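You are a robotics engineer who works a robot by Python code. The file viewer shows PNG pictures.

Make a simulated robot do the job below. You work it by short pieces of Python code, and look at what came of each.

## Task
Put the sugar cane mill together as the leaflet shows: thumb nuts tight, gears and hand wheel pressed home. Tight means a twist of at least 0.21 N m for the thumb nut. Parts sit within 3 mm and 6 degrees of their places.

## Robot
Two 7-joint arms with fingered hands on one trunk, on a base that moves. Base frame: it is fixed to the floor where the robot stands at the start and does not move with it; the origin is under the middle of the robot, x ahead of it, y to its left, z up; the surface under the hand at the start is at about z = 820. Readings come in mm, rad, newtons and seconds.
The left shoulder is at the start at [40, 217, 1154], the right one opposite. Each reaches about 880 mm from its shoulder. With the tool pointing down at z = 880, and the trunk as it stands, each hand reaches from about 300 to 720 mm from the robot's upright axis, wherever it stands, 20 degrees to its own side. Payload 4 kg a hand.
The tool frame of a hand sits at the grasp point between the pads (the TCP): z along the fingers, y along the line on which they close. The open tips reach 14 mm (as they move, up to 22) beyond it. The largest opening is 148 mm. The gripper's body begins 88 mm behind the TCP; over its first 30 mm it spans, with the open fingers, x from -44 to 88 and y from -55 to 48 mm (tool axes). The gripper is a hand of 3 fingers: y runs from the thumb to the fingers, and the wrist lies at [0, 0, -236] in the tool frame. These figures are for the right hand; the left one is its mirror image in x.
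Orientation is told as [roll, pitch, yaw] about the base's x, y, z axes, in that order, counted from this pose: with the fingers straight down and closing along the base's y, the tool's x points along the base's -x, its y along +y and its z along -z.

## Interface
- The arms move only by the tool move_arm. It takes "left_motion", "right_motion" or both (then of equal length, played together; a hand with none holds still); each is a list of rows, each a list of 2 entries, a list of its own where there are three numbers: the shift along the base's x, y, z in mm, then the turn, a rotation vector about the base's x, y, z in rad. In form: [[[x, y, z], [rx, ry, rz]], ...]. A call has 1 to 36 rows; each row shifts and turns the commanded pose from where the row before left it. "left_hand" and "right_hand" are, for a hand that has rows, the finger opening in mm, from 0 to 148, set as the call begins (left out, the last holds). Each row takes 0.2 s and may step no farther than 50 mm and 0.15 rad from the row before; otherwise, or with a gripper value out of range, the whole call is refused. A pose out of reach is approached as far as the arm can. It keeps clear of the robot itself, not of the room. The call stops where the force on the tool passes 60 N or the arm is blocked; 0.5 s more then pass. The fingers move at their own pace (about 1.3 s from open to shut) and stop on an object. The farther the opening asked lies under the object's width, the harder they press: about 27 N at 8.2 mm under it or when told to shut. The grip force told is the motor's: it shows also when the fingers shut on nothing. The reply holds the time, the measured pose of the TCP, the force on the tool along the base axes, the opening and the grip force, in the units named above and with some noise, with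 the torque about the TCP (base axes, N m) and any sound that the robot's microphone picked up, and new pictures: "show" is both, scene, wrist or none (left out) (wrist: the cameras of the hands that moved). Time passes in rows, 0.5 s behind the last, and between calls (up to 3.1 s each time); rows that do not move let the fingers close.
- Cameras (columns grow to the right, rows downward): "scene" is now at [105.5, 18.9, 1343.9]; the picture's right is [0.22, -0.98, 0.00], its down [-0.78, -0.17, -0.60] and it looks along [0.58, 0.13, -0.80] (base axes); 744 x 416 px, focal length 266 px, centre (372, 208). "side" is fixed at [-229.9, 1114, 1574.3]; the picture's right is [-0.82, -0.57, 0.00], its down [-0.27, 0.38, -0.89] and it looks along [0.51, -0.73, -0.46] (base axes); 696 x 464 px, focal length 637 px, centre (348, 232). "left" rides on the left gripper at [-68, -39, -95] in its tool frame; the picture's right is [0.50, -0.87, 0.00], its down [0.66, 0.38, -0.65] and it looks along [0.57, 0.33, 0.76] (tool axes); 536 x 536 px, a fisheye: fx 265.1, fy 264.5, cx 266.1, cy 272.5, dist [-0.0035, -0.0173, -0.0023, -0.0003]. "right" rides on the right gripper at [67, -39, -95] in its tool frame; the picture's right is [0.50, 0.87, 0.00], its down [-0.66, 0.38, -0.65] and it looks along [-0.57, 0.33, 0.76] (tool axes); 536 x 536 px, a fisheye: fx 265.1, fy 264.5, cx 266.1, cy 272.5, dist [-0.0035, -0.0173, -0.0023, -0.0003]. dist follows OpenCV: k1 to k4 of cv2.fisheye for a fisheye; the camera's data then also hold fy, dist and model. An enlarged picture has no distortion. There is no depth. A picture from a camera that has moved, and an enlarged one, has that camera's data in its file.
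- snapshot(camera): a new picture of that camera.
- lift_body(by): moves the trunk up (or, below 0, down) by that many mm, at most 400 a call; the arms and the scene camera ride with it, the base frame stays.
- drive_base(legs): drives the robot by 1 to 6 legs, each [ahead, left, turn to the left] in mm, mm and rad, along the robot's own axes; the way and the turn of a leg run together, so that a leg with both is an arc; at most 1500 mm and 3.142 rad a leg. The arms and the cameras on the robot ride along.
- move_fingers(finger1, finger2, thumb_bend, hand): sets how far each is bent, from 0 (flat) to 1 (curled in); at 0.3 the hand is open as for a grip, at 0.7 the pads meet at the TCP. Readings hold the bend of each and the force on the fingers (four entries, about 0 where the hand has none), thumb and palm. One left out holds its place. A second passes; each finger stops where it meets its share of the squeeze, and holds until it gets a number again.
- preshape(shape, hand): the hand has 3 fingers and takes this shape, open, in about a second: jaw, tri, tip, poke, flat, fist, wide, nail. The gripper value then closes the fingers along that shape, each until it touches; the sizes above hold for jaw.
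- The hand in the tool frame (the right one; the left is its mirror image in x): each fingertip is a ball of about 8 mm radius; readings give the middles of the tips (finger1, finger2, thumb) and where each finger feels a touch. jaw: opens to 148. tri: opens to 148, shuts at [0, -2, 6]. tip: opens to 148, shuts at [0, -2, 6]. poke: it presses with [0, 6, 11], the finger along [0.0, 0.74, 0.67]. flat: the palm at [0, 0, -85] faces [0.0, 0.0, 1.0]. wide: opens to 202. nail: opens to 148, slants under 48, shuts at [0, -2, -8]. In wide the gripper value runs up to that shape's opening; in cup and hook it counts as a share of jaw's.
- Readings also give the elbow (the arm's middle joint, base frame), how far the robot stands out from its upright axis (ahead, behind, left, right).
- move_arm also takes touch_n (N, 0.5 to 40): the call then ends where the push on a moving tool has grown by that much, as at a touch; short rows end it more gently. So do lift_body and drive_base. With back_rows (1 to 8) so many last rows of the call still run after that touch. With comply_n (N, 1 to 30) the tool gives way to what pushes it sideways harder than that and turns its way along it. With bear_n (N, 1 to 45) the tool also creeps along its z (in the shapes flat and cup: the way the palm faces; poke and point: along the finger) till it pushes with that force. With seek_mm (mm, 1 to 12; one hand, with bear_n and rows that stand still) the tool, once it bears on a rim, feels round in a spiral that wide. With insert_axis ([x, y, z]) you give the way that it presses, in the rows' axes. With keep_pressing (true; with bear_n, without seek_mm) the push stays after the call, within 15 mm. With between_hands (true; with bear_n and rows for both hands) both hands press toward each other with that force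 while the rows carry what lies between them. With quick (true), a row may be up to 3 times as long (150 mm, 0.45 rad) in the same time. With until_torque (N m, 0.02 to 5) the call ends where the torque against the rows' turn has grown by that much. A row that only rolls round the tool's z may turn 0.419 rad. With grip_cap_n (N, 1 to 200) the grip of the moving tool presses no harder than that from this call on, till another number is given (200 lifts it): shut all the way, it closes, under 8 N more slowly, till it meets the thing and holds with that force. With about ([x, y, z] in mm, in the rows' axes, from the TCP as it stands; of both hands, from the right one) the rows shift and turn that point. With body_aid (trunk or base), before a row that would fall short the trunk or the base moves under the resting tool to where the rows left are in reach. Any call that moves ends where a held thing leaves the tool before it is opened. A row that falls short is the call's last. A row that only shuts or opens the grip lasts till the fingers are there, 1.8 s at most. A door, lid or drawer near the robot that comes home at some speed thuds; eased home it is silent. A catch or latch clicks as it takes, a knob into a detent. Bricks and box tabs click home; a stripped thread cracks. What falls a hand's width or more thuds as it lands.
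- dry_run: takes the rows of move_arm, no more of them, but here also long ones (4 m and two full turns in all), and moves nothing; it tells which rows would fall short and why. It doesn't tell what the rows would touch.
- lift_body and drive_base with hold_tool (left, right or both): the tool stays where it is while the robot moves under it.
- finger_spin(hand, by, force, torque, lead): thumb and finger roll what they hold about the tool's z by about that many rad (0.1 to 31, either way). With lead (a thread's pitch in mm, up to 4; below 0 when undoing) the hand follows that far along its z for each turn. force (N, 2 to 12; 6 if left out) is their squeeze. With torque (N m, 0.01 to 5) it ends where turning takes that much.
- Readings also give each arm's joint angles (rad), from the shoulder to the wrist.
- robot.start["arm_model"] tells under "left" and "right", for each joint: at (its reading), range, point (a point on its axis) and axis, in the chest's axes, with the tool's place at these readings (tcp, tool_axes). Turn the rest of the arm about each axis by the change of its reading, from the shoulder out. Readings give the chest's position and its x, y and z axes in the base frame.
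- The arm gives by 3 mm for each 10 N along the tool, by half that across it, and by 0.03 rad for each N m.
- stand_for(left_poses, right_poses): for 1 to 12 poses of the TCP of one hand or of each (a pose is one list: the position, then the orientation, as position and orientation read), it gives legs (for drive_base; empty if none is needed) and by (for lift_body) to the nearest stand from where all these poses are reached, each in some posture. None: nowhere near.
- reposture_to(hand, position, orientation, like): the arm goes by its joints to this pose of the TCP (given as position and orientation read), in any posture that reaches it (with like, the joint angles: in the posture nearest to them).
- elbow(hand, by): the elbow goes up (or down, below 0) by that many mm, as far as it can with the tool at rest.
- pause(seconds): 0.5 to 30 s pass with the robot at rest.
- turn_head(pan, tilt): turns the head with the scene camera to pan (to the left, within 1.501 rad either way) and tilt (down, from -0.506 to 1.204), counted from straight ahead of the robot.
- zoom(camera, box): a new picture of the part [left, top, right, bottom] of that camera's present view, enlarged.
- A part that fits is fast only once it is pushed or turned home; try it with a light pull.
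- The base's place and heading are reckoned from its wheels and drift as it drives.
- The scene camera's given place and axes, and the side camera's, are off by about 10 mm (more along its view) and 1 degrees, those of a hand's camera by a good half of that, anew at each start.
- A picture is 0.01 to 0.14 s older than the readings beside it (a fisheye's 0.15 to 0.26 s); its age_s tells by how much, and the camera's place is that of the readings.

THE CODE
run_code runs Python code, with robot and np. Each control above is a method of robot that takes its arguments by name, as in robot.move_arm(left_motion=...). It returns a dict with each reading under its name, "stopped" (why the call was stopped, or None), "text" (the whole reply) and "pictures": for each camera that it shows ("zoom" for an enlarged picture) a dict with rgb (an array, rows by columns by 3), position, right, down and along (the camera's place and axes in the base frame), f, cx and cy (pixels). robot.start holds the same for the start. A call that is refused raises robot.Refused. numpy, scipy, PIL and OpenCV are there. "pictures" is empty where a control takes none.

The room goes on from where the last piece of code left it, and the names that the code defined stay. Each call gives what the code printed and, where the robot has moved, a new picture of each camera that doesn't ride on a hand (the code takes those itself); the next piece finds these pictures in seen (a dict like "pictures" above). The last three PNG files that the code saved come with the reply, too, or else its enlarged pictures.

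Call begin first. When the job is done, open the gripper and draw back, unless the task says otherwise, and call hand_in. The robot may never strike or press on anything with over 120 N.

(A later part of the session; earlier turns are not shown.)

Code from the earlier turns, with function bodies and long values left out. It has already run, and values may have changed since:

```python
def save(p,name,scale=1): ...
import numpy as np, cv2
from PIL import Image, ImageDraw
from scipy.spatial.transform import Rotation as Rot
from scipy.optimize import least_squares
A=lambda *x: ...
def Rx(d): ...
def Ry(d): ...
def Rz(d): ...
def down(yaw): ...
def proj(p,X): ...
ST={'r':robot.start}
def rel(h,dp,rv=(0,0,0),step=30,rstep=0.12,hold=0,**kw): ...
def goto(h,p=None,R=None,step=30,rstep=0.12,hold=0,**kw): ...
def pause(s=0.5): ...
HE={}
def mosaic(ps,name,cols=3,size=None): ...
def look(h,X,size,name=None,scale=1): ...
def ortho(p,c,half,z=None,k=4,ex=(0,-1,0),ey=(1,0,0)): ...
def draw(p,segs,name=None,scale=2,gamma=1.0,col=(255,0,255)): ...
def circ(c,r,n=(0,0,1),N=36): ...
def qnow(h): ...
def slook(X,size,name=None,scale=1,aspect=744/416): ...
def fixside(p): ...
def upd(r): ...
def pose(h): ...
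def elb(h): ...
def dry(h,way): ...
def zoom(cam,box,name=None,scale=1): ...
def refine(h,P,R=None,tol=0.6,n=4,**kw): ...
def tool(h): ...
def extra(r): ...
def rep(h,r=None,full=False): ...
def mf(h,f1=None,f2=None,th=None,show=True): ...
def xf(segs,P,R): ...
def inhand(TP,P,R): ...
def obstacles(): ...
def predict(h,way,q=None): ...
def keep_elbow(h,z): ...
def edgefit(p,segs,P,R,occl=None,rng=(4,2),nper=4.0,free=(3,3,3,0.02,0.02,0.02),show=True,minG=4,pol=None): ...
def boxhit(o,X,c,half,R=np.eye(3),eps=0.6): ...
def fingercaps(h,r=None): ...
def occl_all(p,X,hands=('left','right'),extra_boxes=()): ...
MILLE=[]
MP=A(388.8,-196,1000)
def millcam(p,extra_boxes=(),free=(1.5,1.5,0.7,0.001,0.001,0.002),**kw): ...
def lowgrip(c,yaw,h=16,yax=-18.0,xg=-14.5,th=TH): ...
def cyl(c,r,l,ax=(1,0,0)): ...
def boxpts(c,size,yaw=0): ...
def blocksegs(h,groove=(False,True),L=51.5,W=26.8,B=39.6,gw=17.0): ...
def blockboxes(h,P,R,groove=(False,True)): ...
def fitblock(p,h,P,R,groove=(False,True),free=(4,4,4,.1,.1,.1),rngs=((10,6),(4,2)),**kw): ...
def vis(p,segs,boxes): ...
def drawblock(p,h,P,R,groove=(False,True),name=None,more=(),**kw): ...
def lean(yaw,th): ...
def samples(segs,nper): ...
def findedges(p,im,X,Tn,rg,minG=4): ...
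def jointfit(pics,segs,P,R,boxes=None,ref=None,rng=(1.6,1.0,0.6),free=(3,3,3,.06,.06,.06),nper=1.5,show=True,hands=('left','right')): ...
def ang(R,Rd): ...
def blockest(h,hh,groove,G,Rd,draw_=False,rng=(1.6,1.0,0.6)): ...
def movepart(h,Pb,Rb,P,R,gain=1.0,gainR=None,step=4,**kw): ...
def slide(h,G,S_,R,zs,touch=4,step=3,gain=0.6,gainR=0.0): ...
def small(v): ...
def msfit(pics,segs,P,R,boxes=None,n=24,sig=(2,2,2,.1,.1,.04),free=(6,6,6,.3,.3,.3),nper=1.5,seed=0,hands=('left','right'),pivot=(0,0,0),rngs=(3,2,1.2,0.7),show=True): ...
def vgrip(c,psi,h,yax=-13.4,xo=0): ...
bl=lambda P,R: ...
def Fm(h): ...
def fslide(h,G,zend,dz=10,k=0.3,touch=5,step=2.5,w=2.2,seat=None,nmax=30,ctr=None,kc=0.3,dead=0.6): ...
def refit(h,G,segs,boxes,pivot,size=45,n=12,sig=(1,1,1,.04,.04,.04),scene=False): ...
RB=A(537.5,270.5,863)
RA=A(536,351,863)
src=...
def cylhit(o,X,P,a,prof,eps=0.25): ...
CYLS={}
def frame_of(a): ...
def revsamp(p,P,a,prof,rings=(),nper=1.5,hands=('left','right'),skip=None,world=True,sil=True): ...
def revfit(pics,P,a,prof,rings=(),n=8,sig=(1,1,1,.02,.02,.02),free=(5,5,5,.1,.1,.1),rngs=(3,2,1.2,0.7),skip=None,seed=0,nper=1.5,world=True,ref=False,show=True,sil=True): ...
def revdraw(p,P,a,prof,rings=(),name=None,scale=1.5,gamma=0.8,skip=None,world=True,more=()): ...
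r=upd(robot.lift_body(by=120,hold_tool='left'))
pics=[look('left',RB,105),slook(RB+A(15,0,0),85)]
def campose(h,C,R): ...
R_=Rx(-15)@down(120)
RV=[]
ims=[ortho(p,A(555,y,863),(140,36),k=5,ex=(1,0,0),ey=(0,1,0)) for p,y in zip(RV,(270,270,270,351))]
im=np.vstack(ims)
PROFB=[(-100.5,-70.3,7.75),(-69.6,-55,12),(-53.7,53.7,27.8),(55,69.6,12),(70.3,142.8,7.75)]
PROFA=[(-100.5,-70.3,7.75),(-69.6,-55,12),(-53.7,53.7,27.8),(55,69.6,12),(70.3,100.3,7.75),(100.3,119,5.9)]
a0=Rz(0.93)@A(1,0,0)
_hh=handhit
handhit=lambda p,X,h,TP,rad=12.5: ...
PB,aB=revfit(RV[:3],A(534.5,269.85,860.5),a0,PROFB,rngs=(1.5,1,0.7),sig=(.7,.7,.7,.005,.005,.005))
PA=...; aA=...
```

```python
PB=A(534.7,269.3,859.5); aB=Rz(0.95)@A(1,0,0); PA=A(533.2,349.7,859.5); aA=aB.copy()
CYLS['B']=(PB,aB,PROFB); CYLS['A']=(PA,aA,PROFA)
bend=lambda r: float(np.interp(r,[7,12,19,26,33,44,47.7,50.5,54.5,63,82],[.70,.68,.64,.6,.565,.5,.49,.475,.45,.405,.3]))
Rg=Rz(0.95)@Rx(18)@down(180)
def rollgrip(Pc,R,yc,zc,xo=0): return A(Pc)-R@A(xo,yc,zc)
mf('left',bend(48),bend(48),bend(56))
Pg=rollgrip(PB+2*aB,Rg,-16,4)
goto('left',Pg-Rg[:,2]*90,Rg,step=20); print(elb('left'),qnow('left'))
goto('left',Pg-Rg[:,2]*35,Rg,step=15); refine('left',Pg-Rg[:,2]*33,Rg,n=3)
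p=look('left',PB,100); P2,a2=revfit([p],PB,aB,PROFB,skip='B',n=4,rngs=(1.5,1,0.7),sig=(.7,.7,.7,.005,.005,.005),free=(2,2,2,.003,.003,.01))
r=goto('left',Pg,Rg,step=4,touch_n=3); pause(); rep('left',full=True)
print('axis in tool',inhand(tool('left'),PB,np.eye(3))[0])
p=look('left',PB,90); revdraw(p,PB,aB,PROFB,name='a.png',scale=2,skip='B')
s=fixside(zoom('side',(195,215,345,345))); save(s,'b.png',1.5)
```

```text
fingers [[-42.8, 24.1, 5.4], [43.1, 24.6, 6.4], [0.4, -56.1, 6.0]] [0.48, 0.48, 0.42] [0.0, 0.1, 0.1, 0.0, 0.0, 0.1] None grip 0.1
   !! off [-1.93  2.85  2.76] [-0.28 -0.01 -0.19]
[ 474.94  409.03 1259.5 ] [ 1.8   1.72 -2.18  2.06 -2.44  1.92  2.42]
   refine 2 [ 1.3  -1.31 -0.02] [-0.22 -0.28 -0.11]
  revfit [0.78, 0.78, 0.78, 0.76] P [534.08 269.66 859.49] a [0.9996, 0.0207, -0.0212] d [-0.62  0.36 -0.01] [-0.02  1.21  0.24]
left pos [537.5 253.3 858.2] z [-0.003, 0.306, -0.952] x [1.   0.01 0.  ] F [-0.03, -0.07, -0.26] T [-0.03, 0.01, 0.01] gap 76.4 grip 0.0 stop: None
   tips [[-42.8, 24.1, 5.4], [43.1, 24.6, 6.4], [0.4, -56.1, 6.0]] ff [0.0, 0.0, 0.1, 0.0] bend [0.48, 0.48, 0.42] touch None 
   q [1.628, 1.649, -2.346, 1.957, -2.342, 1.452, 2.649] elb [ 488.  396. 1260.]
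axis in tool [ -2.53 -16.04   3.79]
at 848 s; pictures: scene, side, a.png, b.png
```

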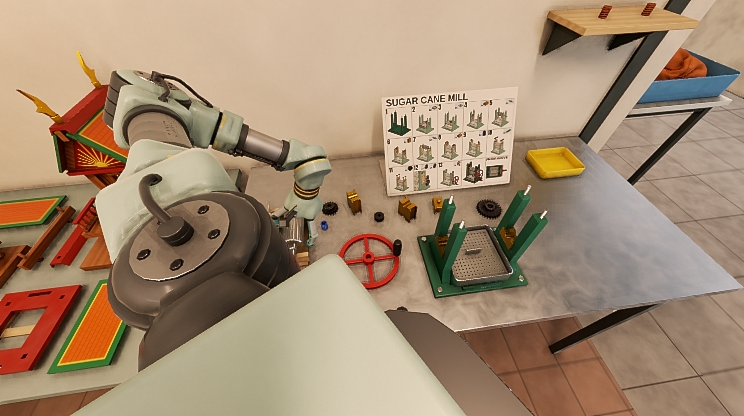

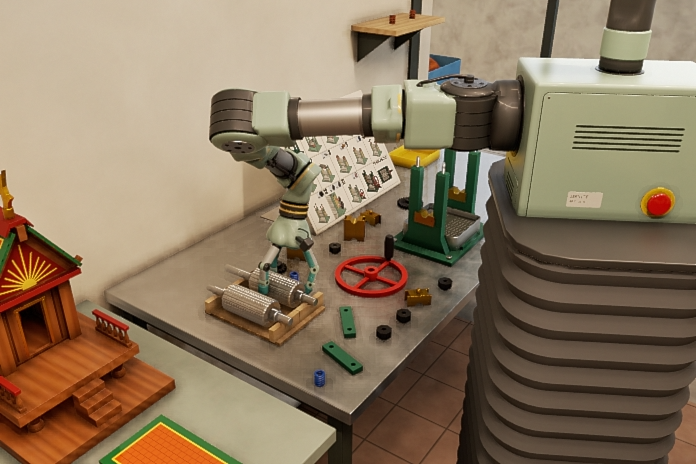

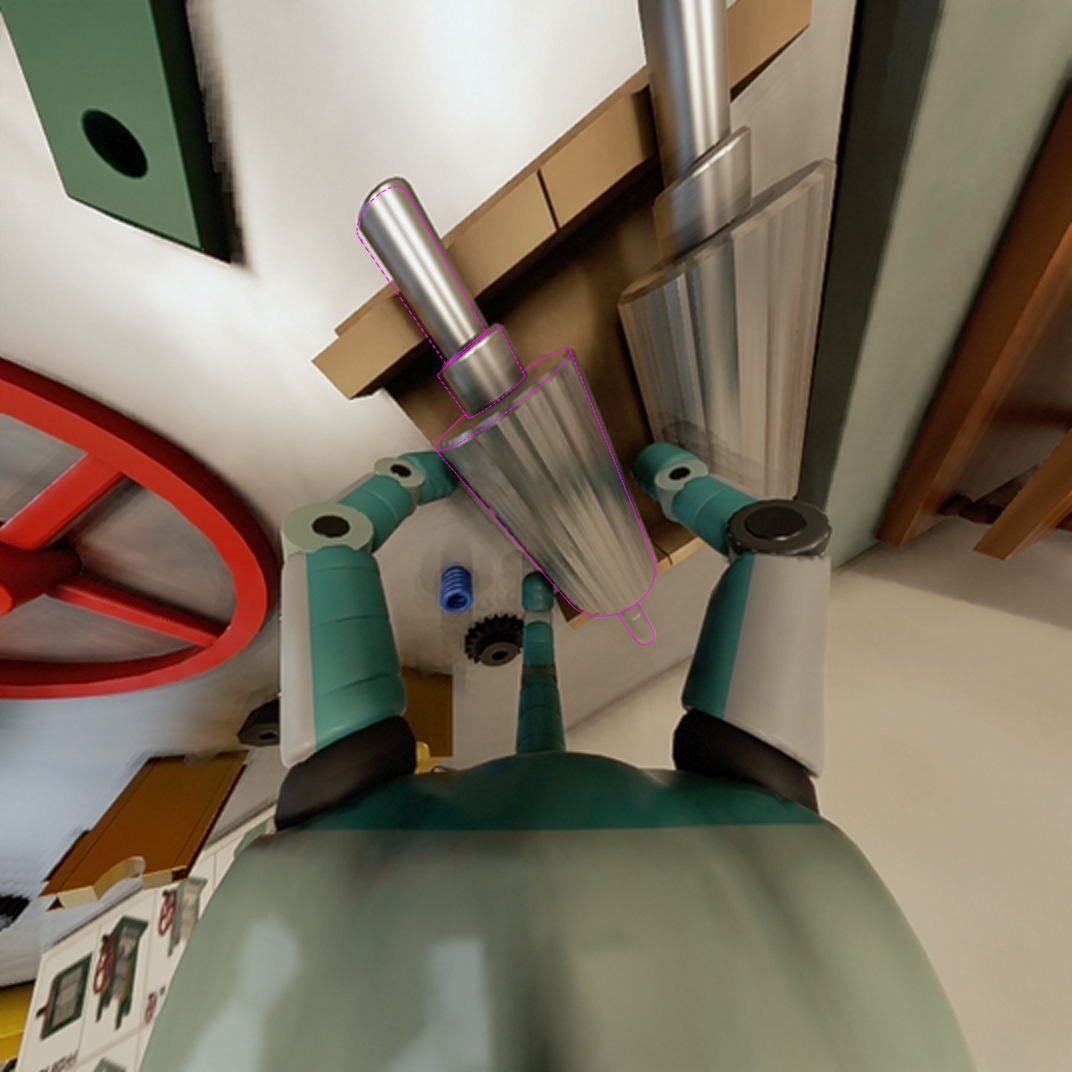

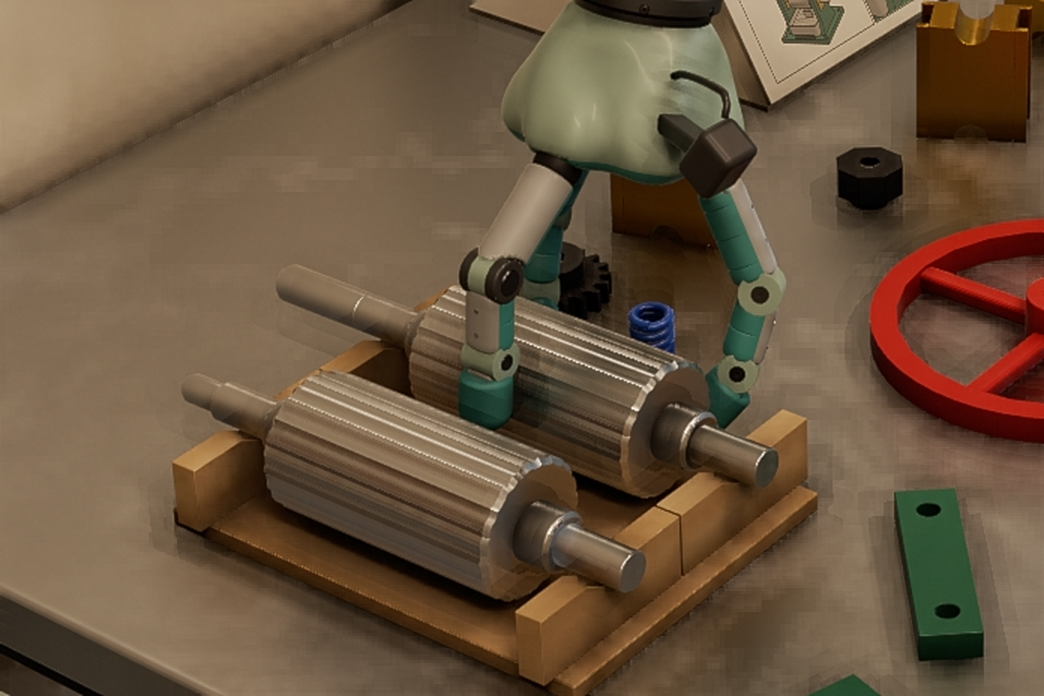

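```python
mf('left',th=bend(53))
Pg=rollgrip(PB+2*aB,Rg,-14,0); r=goto('left',Pg,Rg,step=2,touch_n=3); pause(); rep('left')
mf('left',bend(46),bend(46),bend(50))
Pg=rollgrip(PB+2*aB,Rg,-12,-4.5); r=goto('left',Pg,Rg,step=2,touch_n=3); pause(); rep('left',full=True)
print('axis in tool',inhand(tool('left'),PB,np.eye(3))[0])
```

```text
fingers [[-42.8, 24.1, 5.4], [43.1, 24.6, 6.4], [0.5, -55.1, 6.6]] [0.48, 0.48, 0.45] [0.1, 0.0, 0.0, 0.0, 0.0, 0.0] None grip 0.0
left pos [536.1 254.9 854. ] z [-0.006, 0.305, -0.952] x [1.   0.02 0.  ] F [-0.09, 0.22, 0.1] T [0.01, -0.05, 0.02] gap 74.7 grip 0.1 stop: None
  fingers [[-40.9, 24.2, 6.4], [42.1, 24.1, 5.3], [0.0, -51.2, 5.4]] [0.49, 0.49, 0.47] [0.0, 0.0, 0.0, 0.0, 0.1, 0.1] None grip 0.1
left pos [536.6 258.6 852.5] z [-0.005, 0.315, -0.949] x [1.   0.02 0.  ] F [-0.17, 0.18, 0.67] T [0.01, -0.01, -0.03] gap 70.1 grip 0.1 stop: None
   tips [[-40.9, 24.2, 6.4], [42.1, 24.1, 5.3], [0.0, -51.2, 5.4]] ff [0.0, 0.1, 0.0, 0.0] bend [0.49, 0.49, 0.47] touch None 
   q [1.567, 1.637, -2.325, 1.939, -2.33, 1.412, 2.674] elb [ 486.  386. 1263.]
axis in tool [ -2.15 -11.76  -3.22]
at 853 s; pictures: scene, side
```

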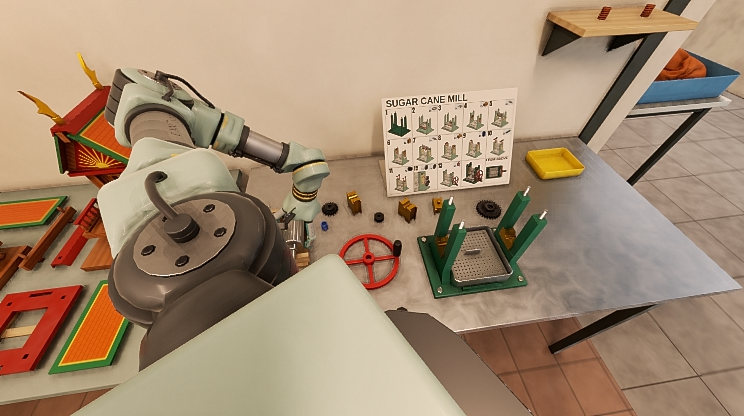

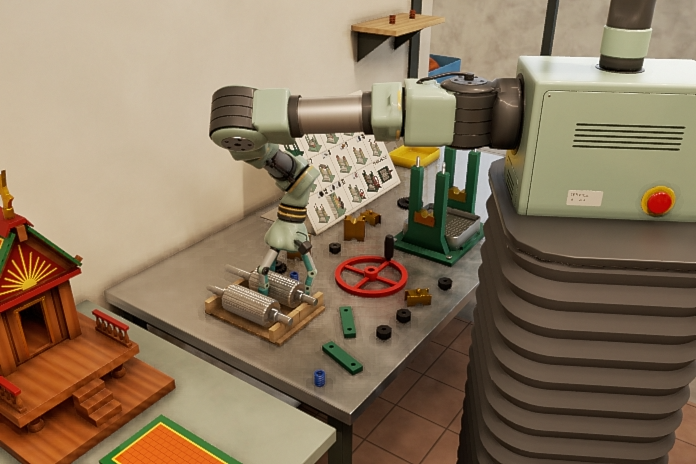

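```python
Pg=rollgrip(PB+2*aB,Rg,-10.5,-6); r=goto('left',Pg,Rg,step=1.5,touch_n=3); pause(); rep('left',full=True)
print('axis in tool',inhand(tool('left'),PB,np.eye(3))[0])
mf('left',0.55,0.55,0.55); pause(); rep('left')
mf('left',0.66,0.66,0.68); pause(); rep('left',full=True)
for i in range(4):
    r=rel('left',(0,0,3),step=1.5); pause(0.8); rep('left'); print(ST['r']['left_finger forces'],ST['r']['left_fingertips'])
p=look('left',PB,90); P2,a2=revfit([p],PB+A(0,0,6),aB,PROFB,skip='B',n=12,sig=(1,2,4,.02,.03,.02)); revdraw(p,P2,a2,PROFB,name='a.png',scale=2,skip='B')
s=fixside(zoom('side',(195,215,345,345))); revdraw(s,P2,a2,PROFB,name='b.png',skip='B');
```

```text
left pos [538.6 260.6 850.8] z [-0.005, 0.311, -0.95] x [ 1.    0.01 -0.  ] F [-0.1, -0.77, -0.09] T [0.0, 0.01, 0.05] gap 69.2 grip 0.0 stop: None
   tips [[-40.0, 22.6, 4.2], [39.8, 23.0, 4.8], [0.0, -51.2, 5.4]] ff [0.9, 0.2, 0.0, 0.1] bend [0.49, 0.49, 0.47] touch [[-40.4, 16.3, 4.1], [39.4, 16.2, 4.3], None] 
   q [1.564, 1.646, -2.325, 1.934, -2.328, 1.395, 2.66] elb [ 487.  395. 1262.]
axis in tool [ -3.29 -11.03  -5.62]
  fingers [[-31.5, 24.2, 5.8], [29.0, 21.8, 6.3], [-0.3, -38.7, 5.6]] [0.53, 0.55, 0.54] [18.6, 13.0, 0.0, 0.0, 21.2, 0.1] [[-32.5, 24.1, 8.1], [30.5, 17.6, 2.9], [0.4, -33.9, 1.6]] grip 26.8
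left pos [535.7 264.4 850.2] z [-0.017, 0.305, -0.952] x [ 1.    0.01 -0.01] F [-1.81, 2.99, 0.52] T [-0.15, 0.37, -0.15] gap 54.5 grip 26.9 stop: None
  fingers [[-30.9, 21.8, 9.6], [26.2, 21.3, 10.1], [0.3, -40.6, 11.3]] [0.53, 0.55, 0.6] [8.9, 15.1, 0.1, 0.0, 13.8, 0.0] [[-32.7, 21.0, 9.2], [26.5, 21.3, 12.4], [0.6, -36.8, 1.7]] grip 19.3
left pos [537.1 261.5 854.7] z [-0.002, 0.304, -0.953] x [1.   0.01 0.  ] F [-0.58, 1.65, 9.29] T [-0.18, -0.06, -0.02] gap 55.2 grip 18.6 stop: None
   tips [[-30.9, 21.8, 9.6], [26.2, 21.3, 10.1], [0.3, -40.6, 11.3]] ff [8.9, 14.8, 13.7, 0.0] bend [0.53, 0.55, 0.6] touch [[-31.7, 21.5, 9.1], [26.8, 21.1, 11.9], [0.2, -37.1, 2.2]] 
   q [1.567, 1.656, -2.318, 1.941, -2.332, 1.405, 2.651] elb [ 483.  392. 1265.]
left pos [537.8 261.5 853.7] z [-0.004, 0.307, -0.952] x [ 1.    0.01 -0.  ] F [-1.95, 0.94, 1.81] T [-0.13, -0.03, -0.01] gap 55.1 grip 16.7 stop: None
[7.4, 12.8, 0.0, 0.0, 13.3, 0.0] [[-31.3, 22.4, 9.7], [27.6, 22.0, 9.6], [-0.2, -40.0, 12.2]]
left pos [538.3 263.5 854.5] z [-0.005, 0.307, -0.952] x [ 1.    0.01 -0.  ] F [-1.69, 0.61, -4.7] T [-0.09, -0.05, -0.03] gap 55.3 grip 14.9 stop: None
[6.6, 10.5, 0.0, 0.0, 12.4, 0.0] [[-31.4, 24.0, 9.7], [26.9, 21.8, 11.7], [-0.7, -38.9, 12.0]]
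left pos [537.2 263.7 856.4] z [-0.007, 0.307, -0.952] x [ 1.    0.01 -0.  ] F [0.08, 0.1, -10.83] T [-0.04, 0.01, -0.02] gap 55.3 grip 13.7 stop: None
[7.5, 7.7, 0.0, 0.0, 11.7, 0.0] [[-29.4, 25.3, 9.9], [27.8, 22.7, 10.4], [-0.2, -38.5, 12.0]]
left pos [538.5 263.6 857.7] z [-0.007, 0.307, -0.952] x [ 1.    0.01 -0.  ] F [-0.1, -0.02, -11.07] T [-0.04, 0.01, 0.03] gap 55.3 grip 13.4 stop: None
[7.4, 7.8, 0.0, 0.0, 11.7, 0.1] [[-29.4, 25.3, 9.9], [27.8, 22.7, 10.4], [-0.2, -38.5, 12.0]]
  revfit [0.76, 0.76, 0.76, 0.76] P [534.93 269.64 861.53] a [0.999, 0.0376, -0.0256] d [ 0.23  0.34 -3.97] [-0.02  1.47  1.2 ]
at 864 s; pictures: scene, side, a.png, b.png
```

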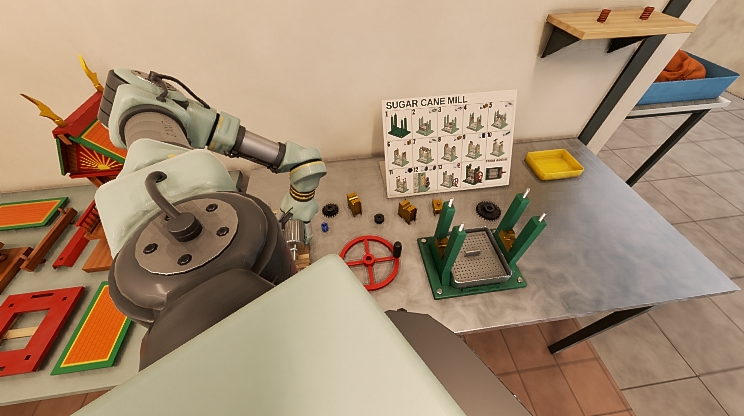

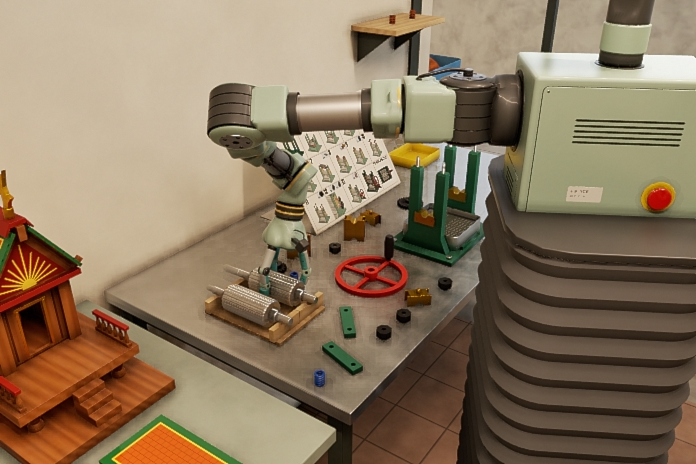

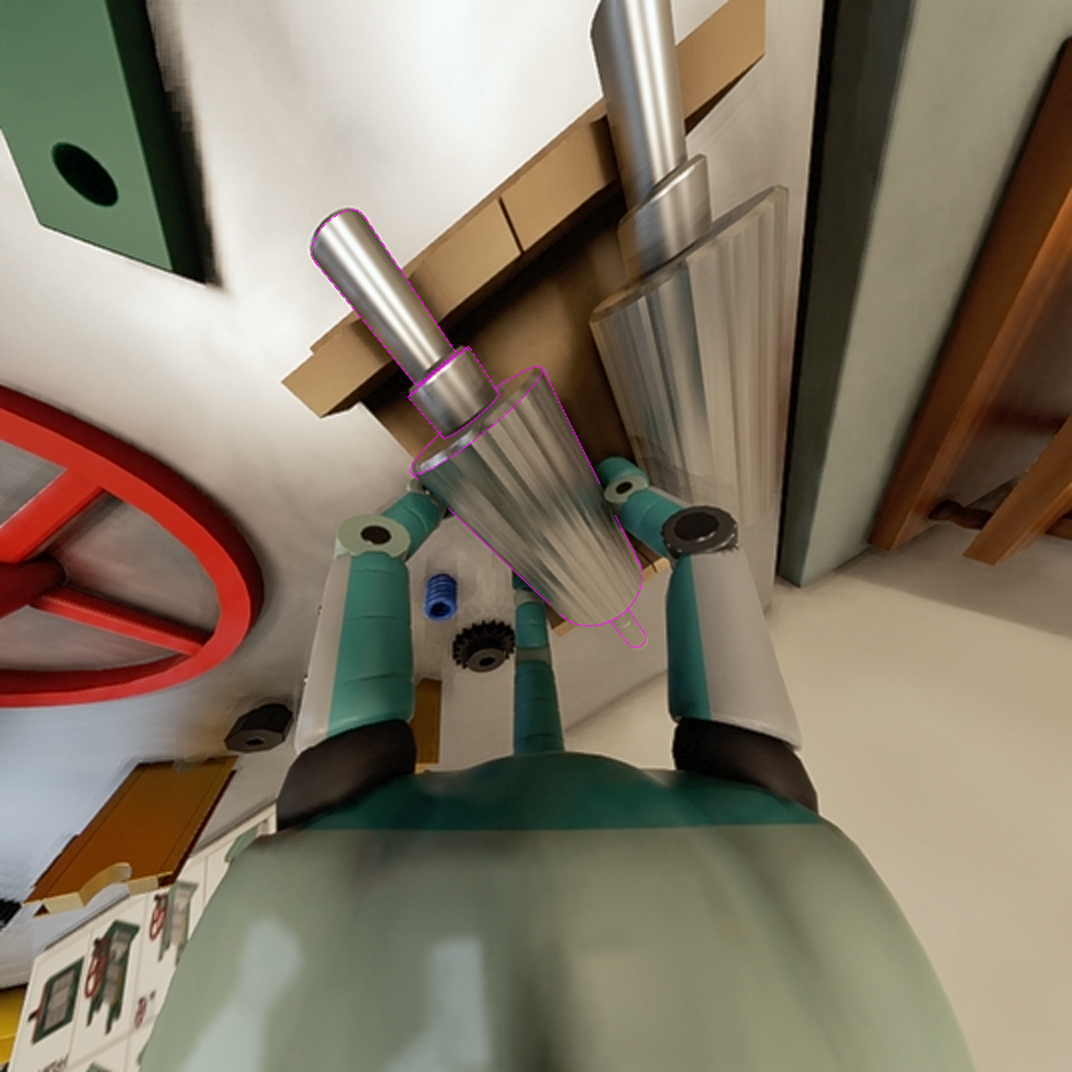

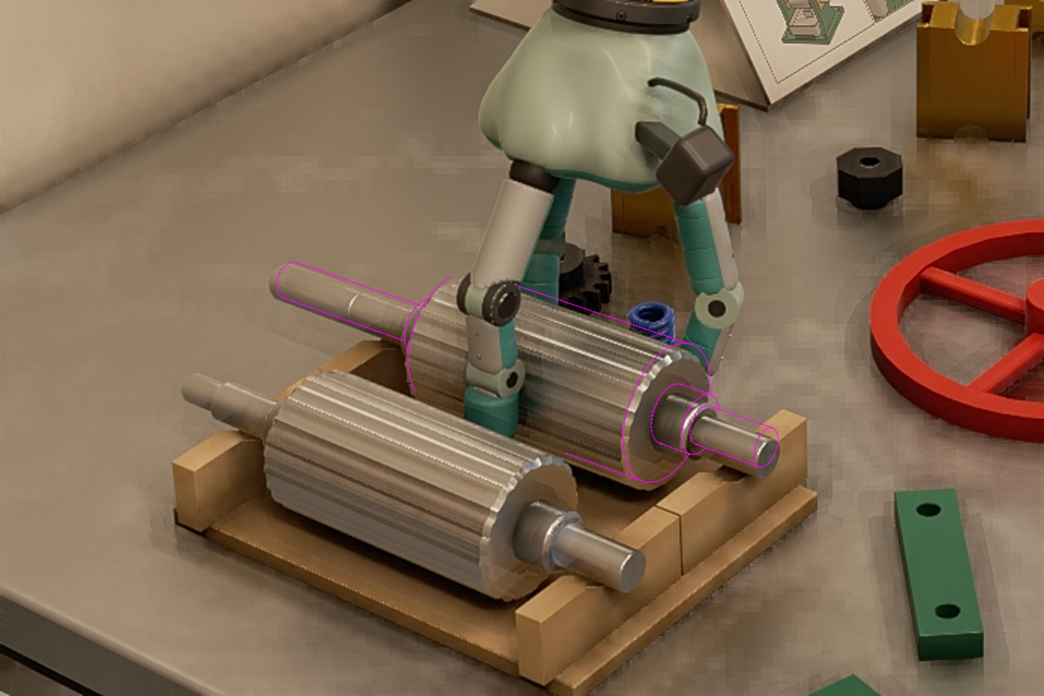

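```python
print('axis in tool',inhand(tool('left'),P2,np.eye(3))[0])
mf('left',0.68,0.68,0.72); pause(1); rep('left',full=True)
r=rel('left',(0,0,3),step=1.5); pause(2); rep('left',full=True)
p=look('left',PB,90); P2,a2=revfit([p],P2+A(0,0,3),a2,PROFB,skip='B',n=10,sig=(1,2,2,.02,.02,.02)); revdraw(p,P2,a2,PROFB,name='a.png',scale=1.6,skip='B')
print('axis in tool',inhand(p['tool'],P2,np.eye(3))[0],p['tool'][1].T@a2)
```

```text
axis in tool [-2.94 -7.37 -0.71]
  fingers [[-28.2, 26.5, 9.1], [25.7, 26.3, 11.7], [0.4, -35.7, 11.6]] [0.53, 0.54, 0.62] [10.8, 12.2, 0.0, 0.0, 19.6, 0.0] [[-30.7, 22.2, 3.9], [28.1, 21.4, 5.4], [0.1, -32.3, 4.7]] grip 21.5
left pos [538.5 263.6 857.7] z [-0.007, 0.308, -0.951] x [ 1.    0.01 -0.  ] F [0.19, -0.04, -10.72] T [-0.06, -0.02, -0.03] gap 52.8 grip 20.7 stop: None
   tips [[-28.2, 26.5, 9.1], [25.7, 26.3, 11.7], [0.4, -35.7, 11.6]] ff [11.0, 11.9, 19.6, 0.0] bend [0.53, 0.54, 0.62] touch [[-30.7, 21.9, 4.1], [29.0, 21.8, 4.8], [-0.3, -31.5, 4.8]] 
   q [1.541, 1.656, -2.295, 1.944, -2.332, 1.405, 2.653] elb [ 486.  395. 1272.]
left pos [537.3 262.6 862.1] z [-0.007, 0.308, -0.951] x [ 1.    0.01 -0.  ] F [0.02, -0.09, -10.74] T [-0.07, 0.02, 0.01] gap 52.8 grip 20.7 stop: None
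   tips [[-28.2, 26.5, 9.1], [25.7, 26.3, 11.7], [0.4, -35.7, 11.6]] ff [10.9, 11.9, 19.5, 0.1] bend [0.53, 0.54, 0.62] touch [[-31.1, 22.3, 4.3], [28.7, 21.8, 4.7], [0.5, -31.5, 5.2]] 
   q [1.543, 1.663, -2.285, 1.95, -2.335, 1.419, 2.644] elb [ 483.  399. 1267.]
  revfit [0.75, 0.75, 0.74, 0.74] P [534.69 267.55 864.75] a [0.9988, 0.0241, -0.0426] d [-0.24 -2.09  0.22] [-0.06  0.97 -0.77]
axis in tool [-3.59 -5.32 -1.02] [ 1.   -0.    0.04]
at 868 s; pictures: scene, side, a.png
```

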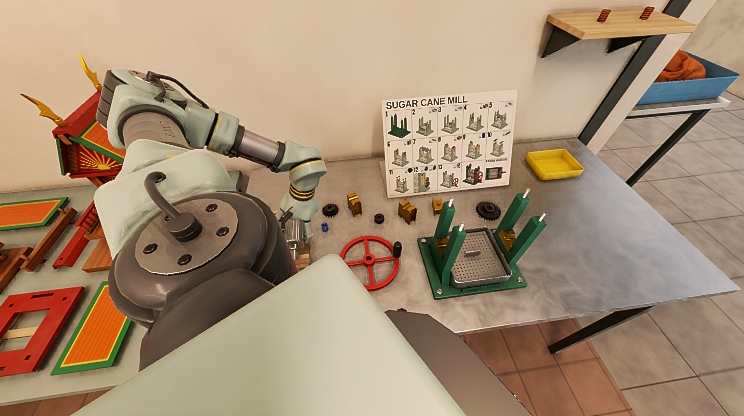

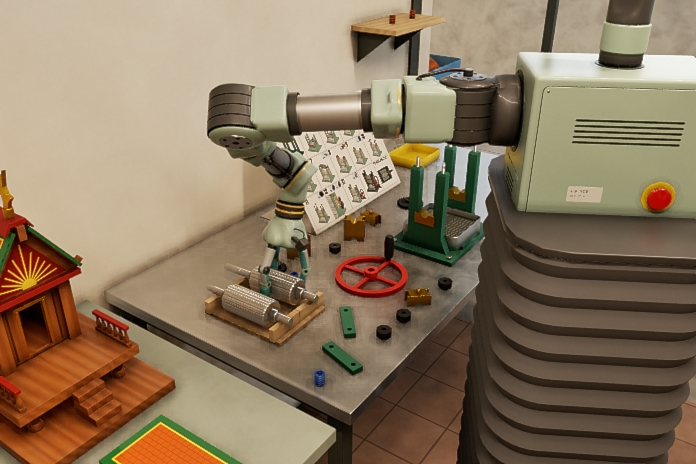

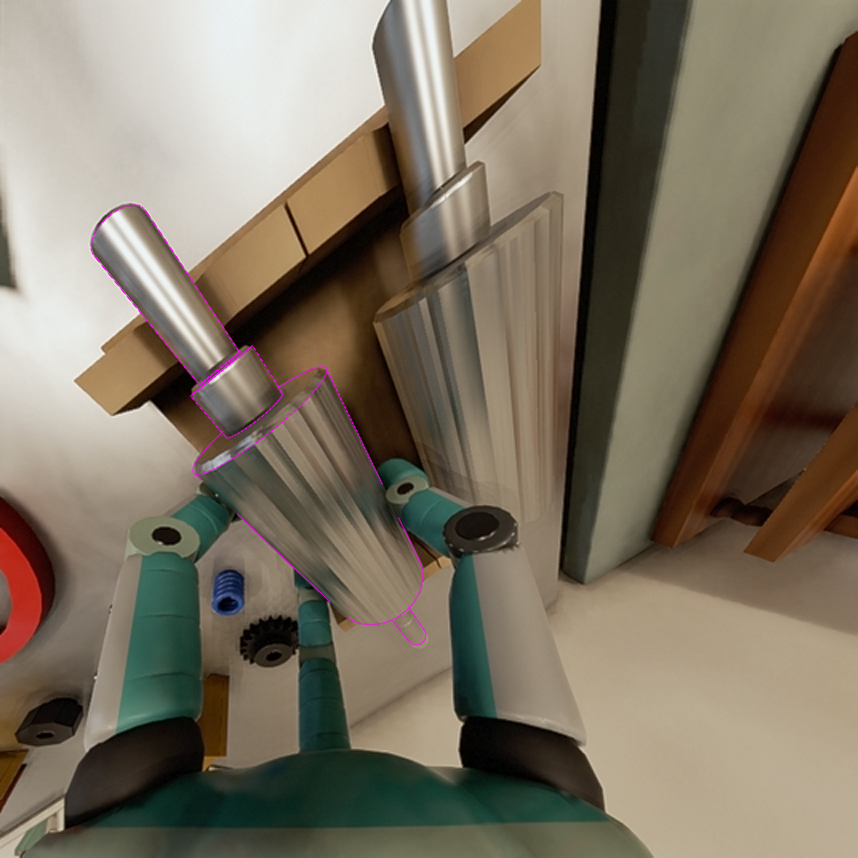

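```python
GR=(A(-3.6,-5.3,-1.0),A(1,0,0.02))
def rollat(G,TP): return TP[0]+TP[1]@G[0],TP[1]@G[1]/np.linalg.norm(G[1])
r=rel('left',(0,0,50),step=6); pause(); rep('left',full=True)
Pc,_=rollat(GR,pose('left'))
for th in(4,-10,-25):
    R_=Rx(th)@down(180); goto('left',Pc-R_@GR[0],R_,step=6,rstep=0.04); pause(); rep('left',full=True)
p=look('left',Pc,90); s=fixside(zoom('side',(195,205,345,335))); s['cam']='side'
P2,a2=rollat(GR,p['tool'])
P2,a2=revfit([p],P2,a2,PROFB,skip='B',n=8,sig=(1,2,2,.02,.02,.02)); revdraw(p,P2,a2,PROFB,name='a.png',scale=1.6,skip='B'); revdraw(s,P2,a2,PROFB,name='b.png',skip='B')
print('axis in tool',inhand(p['tool'],P2,np.eye(3))[0],p['tool'][1].T@a2)
Rm=Ry(25)@down(90)
way=[(A(540,230,1000),Rx(-10)@down(180)),(A(520,100,1090),Rz(-40)@Rx(-15)@down(180)),(A(440,-80,1130),Rz(-80)@Rx(-20)@down(180)),(A(385,-196,1120),Rm),(A(385,-196,930),Rm)]
predict('left',way); dry('left',way);
```

```text
left pos [539.2 262.6 915.2] z [-0.007, 0.308, -0.951] x [ 1.    0.01 -0.  ] F [0.2, -0.42, -10.93] T [-0.07, 0.01, 0.0] gap 52.7 grip 20.9 stop: None
   tips [[-28.2, 26.5, 9.1], [25.7, 26.3, 11.7], [0.4, -35.7, 11.6]] ff [11.1, 11.8, 19.8, 0.0] bend [0.53, 0.54, 0.62] touch [[-30.8, 21.8, 4.5], [29.2, 21.8, 4.2], [0.0, -32.4, 5.3]] 
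   q [1.564, 1.78, -2.072, 2.056, -2.403, 1.721, 2.452] elb [ 460.  428. 1270.]
   !! off [3.26 0.21 0.33] [-0.3  -0.23 -0.15]
left pos [537.1 261.3 917. ] z [-0.004, 0.073, -0.997] x [ 1.  0. -0.] F [0.31, -0.16, -10.8] T [-0.07, 0.01, -0.03] gap 52.9 grip 21.3 stop: None
   tips [[-28.2, 26.5, 9.1], [24.9, 25.6, 11.5], [0.4, -35.7, 11.6]] ff [10.4, 11.4, 21.0, 0.0] bend [0.53, 0.54, 0.62] touch [[-30.5, 21.4, 4.2], [27.5, 21.5, 5.3], [0.3, -33.3, 5.4]] 
   q [1.634, 1.953, -2.082, 2.066, -2.279, 1.492, 2.365] elb [ 415.  475. 1263.]
left pos [540.5 262.2 918.2] z [0.005, -0.179, -0.984] x [ 1. -0.  0.] F [-0.49, -0.05, -10.63] T [-0.09, 0.01, -0.02] gap 52.5 grip 21.6 stop: None
   tips [[-27.1, 24.8, 9.9], [26.3, 24.9, 11.4], [0.4, -35.7, 11.6]] ff [9.8, 10.9, 22.6, 0.0] bend [0.54, 0.54, 0.62] touch [[-30.5, 21.6, 3.7], [27.9, 21.1, 4.9], [0.1, -33.0, 4.7]] 
   q [1.724, 2.122, -2.096, 2.014, -2.084, 1.299, 2.171] elb [ 371.  508. 1247.]
left pos [537.4 263.  919.5] z [0.0, -0.425, -0.905] x [1. 0. 0.] F [-0.05, -0.42, -11.02] T [-0.1, 0.03, 0.03] gap 52.2 grip 21.8 stop: None
   tips [[-27.1, 24.8, 9.9], [25.3, 23.6, 11.6], [0.3, -36.5, 12.2]] ff [9.1, 10.1, 23.8, 0.0] bend [0.54, 0.55, 0.62] touch [[-29.7, 19.8, 4.4], [27.9, 19.8, 5.0], [0.0, -34.0, 3.4]] 
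   q [1.829, 2.271, -2.124, 1.916, -1.819, 1.189, 1.878] elb [ 326.  530. 1219.]
  revfit [0.76, 0.76, 0.76, 0.76] P [534.41 269.12 918.1 ] a [0.9991, -0.0103, -0.0402] d [ 0.35  1.77 -0.26] [ 0.01  1.31 -0.09]
axis in tool [-3.25 -7.01 -1.52] [ 1.   -0.01  0.04]
   -> [ 540.  230. 1000.] q [ 1.59  2.07 -1.77  2.11 -2.03  1.51  2.22] elb [ 390.  502. 1276.] err 0.000 (123, 'cam', 'rollA')
   -> [ 520.  100. 1090.] q [ 1.57  1.72 -1.46  2.05 -1.89  1.82  1.68] elb [ 477.  412. 1289.] err 0.000 (197, 'cam', 'rollB')
   -> [ 440.  -80. 1130.] q [ 1.63  1.13 -1.44  1.83 -1.82  1.98  1.31] elb [ 539.  208. 1301.] err 0.000 (159, 'palm', 'mill')
   -> [ 385. -196. 1120.] q [ 1.6   0.77 -1.46  1.52 -1.77  1.95  1.19] elb [ 516.   79. 1296.] err 0.000 (123, 'cam', 'mill')
   -> [ 385. -196.  930.] q [ 1.24  0.73 -1.48  1.42 -1.83  1.61  1.18] elb [ 503.   78. 1195.] err 0.000 (12, 'cam', 'mill')
dry: every row is in reach
at 878 s; pictures: scene, side, a.png, b.png
```

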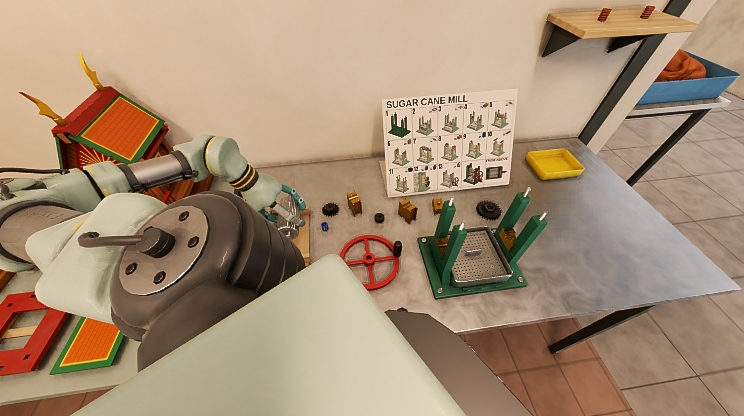

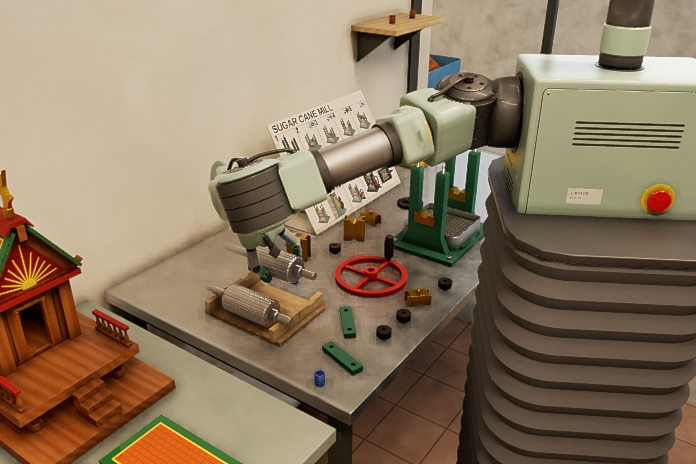

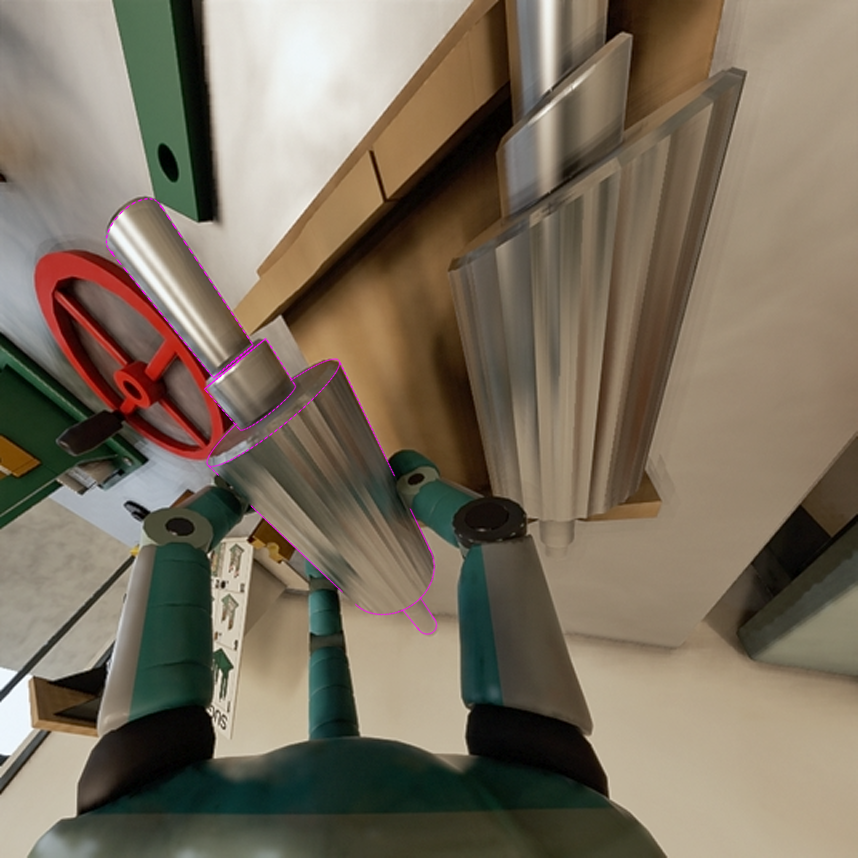

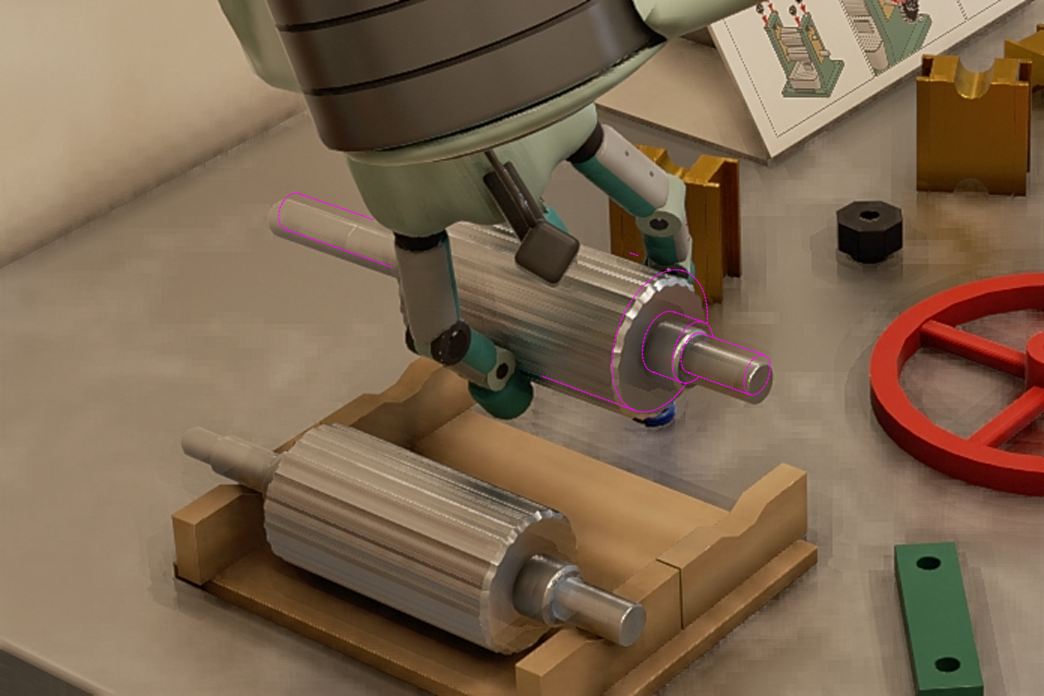

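```python
GR=(A(-3.3,-7.0,-1.5),A(1,-0.005,0.03))
Rm=Ry(26)@down(90)
way=[(A(540,230,1000),Rx(-15)@down(180)),(A(520,100,1090),Rz(-40)@Rx(-15)@down(180)),(A(440,-80,1130),Rz(-80)@Rx(-20)@down(180)),(A(388.8,-196,1115)-Rm@GR[0],Rm)]
for P_,R_ in way:
    r=goto('left',P_,R_,step=12,rstep=0.06); rep('left')
    if r['stopped'] or ST['r']['left_grip_force']<12: break
pause(1); rep('left',full=True)
del CYLS['B']
Pc,ac=rollat(GR,tool('left'))
pics=[look('left',Pc,90),slook(Pc+A(0,-20,-10),85)]
P2,a2=revfit(pics,Pc,ac,PROFB,n=8,sig=(1,1,1,.02,.02,.02))
revdraw(pics[0],P2,a2,PROFB,name='a.png',scale=2); revdraw(pics[1],P2,a2,PROFB,name='b.png',scale=2,more=vis(pics[1],xf(MILLE,MP,Rz(0.1)),[]))
print('axis in tool',inhand(pics[0]['tool'],P2,np.eye(3))[0],pics[0]['tool'][1].T@a2)
```

```text
!! off [-2.71  2.45 -0.1 ] [-0.05 -0.17 -0.04]
left pos [ 542.7  227.6 1000.1] z [-0.003, -0.258, -0.966] x [ 1.  0. -0.] F [0.2, 0.1, -10.6] T [-0.07, -0.02, 0.0] gap 52.2 grip 21.7 stop: None
left pos [ 517.6  100.3 1090.2] z [-0.166, -0.201, -0.965] x [ 0.77 -0.64  0.  ] F [0.0, 0.1, -11.0] T [-0.08, 0.04, -0.01] gap 52.2 grip 21.9 stop: None
left pos [ 441.2  -80.  1129.1] z [-0.335, -0.058, -0.94] x [ 0.18 -0.98 -0.  ] F [0.4, -0.2, -10.1] T [-0.01, 0.08, 0.01] gap 52.2 grip 22.6 stop: None
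left pos [ 379.8 -198.9 1117.6] z [-0.439, 0.002, -0.899] x [-0. -1. -0.] F [0.0, -0.6, -11.4] T [0.0, 0.08, 0.01] gap 52.1 grip 21.2 stop: None
left pos [ 380.1 -198.9 1117.8] z [-0.439, 0.001, -0.899] x [-0. -1.  0.] F [0.06, 0.22, -10.85] T [0.0, 0.06, -0.04] gap 52.1 grip 22.0 stop: None
   tips [[-26.3, 24.4, 9.1], [25.3, 23.6, 11.6], [0.2, -38.2, 12.1]] ff [9.3, 10.1, 24.1, 0.0] bend [0.54, 0.55, 0.62] touch [[-29.7, 20.1, 3.6], [27.2, 19.3, 5.0], [0.3, -34.5, 4.2]] 
   q [1.592, 0.782, -1.415, 1.538, -1.773, 1.979, 1.203] elb [ 517.   81. 1286.]
  revfit [0.71, 0.71, 0.71, 0.71] P [ 387.61 -195.85 1116.96] a [0.0002, -0.9996, -0.0282] d [ 0.71 -0.62  0.3 ] [-0.04 -0.02  0.61]
axis in tool [-2.68 -7.51 -2.09] [ 1.   -0.01  0.02]
at 892 s; pictures: scene, side, a.png, b.png
```

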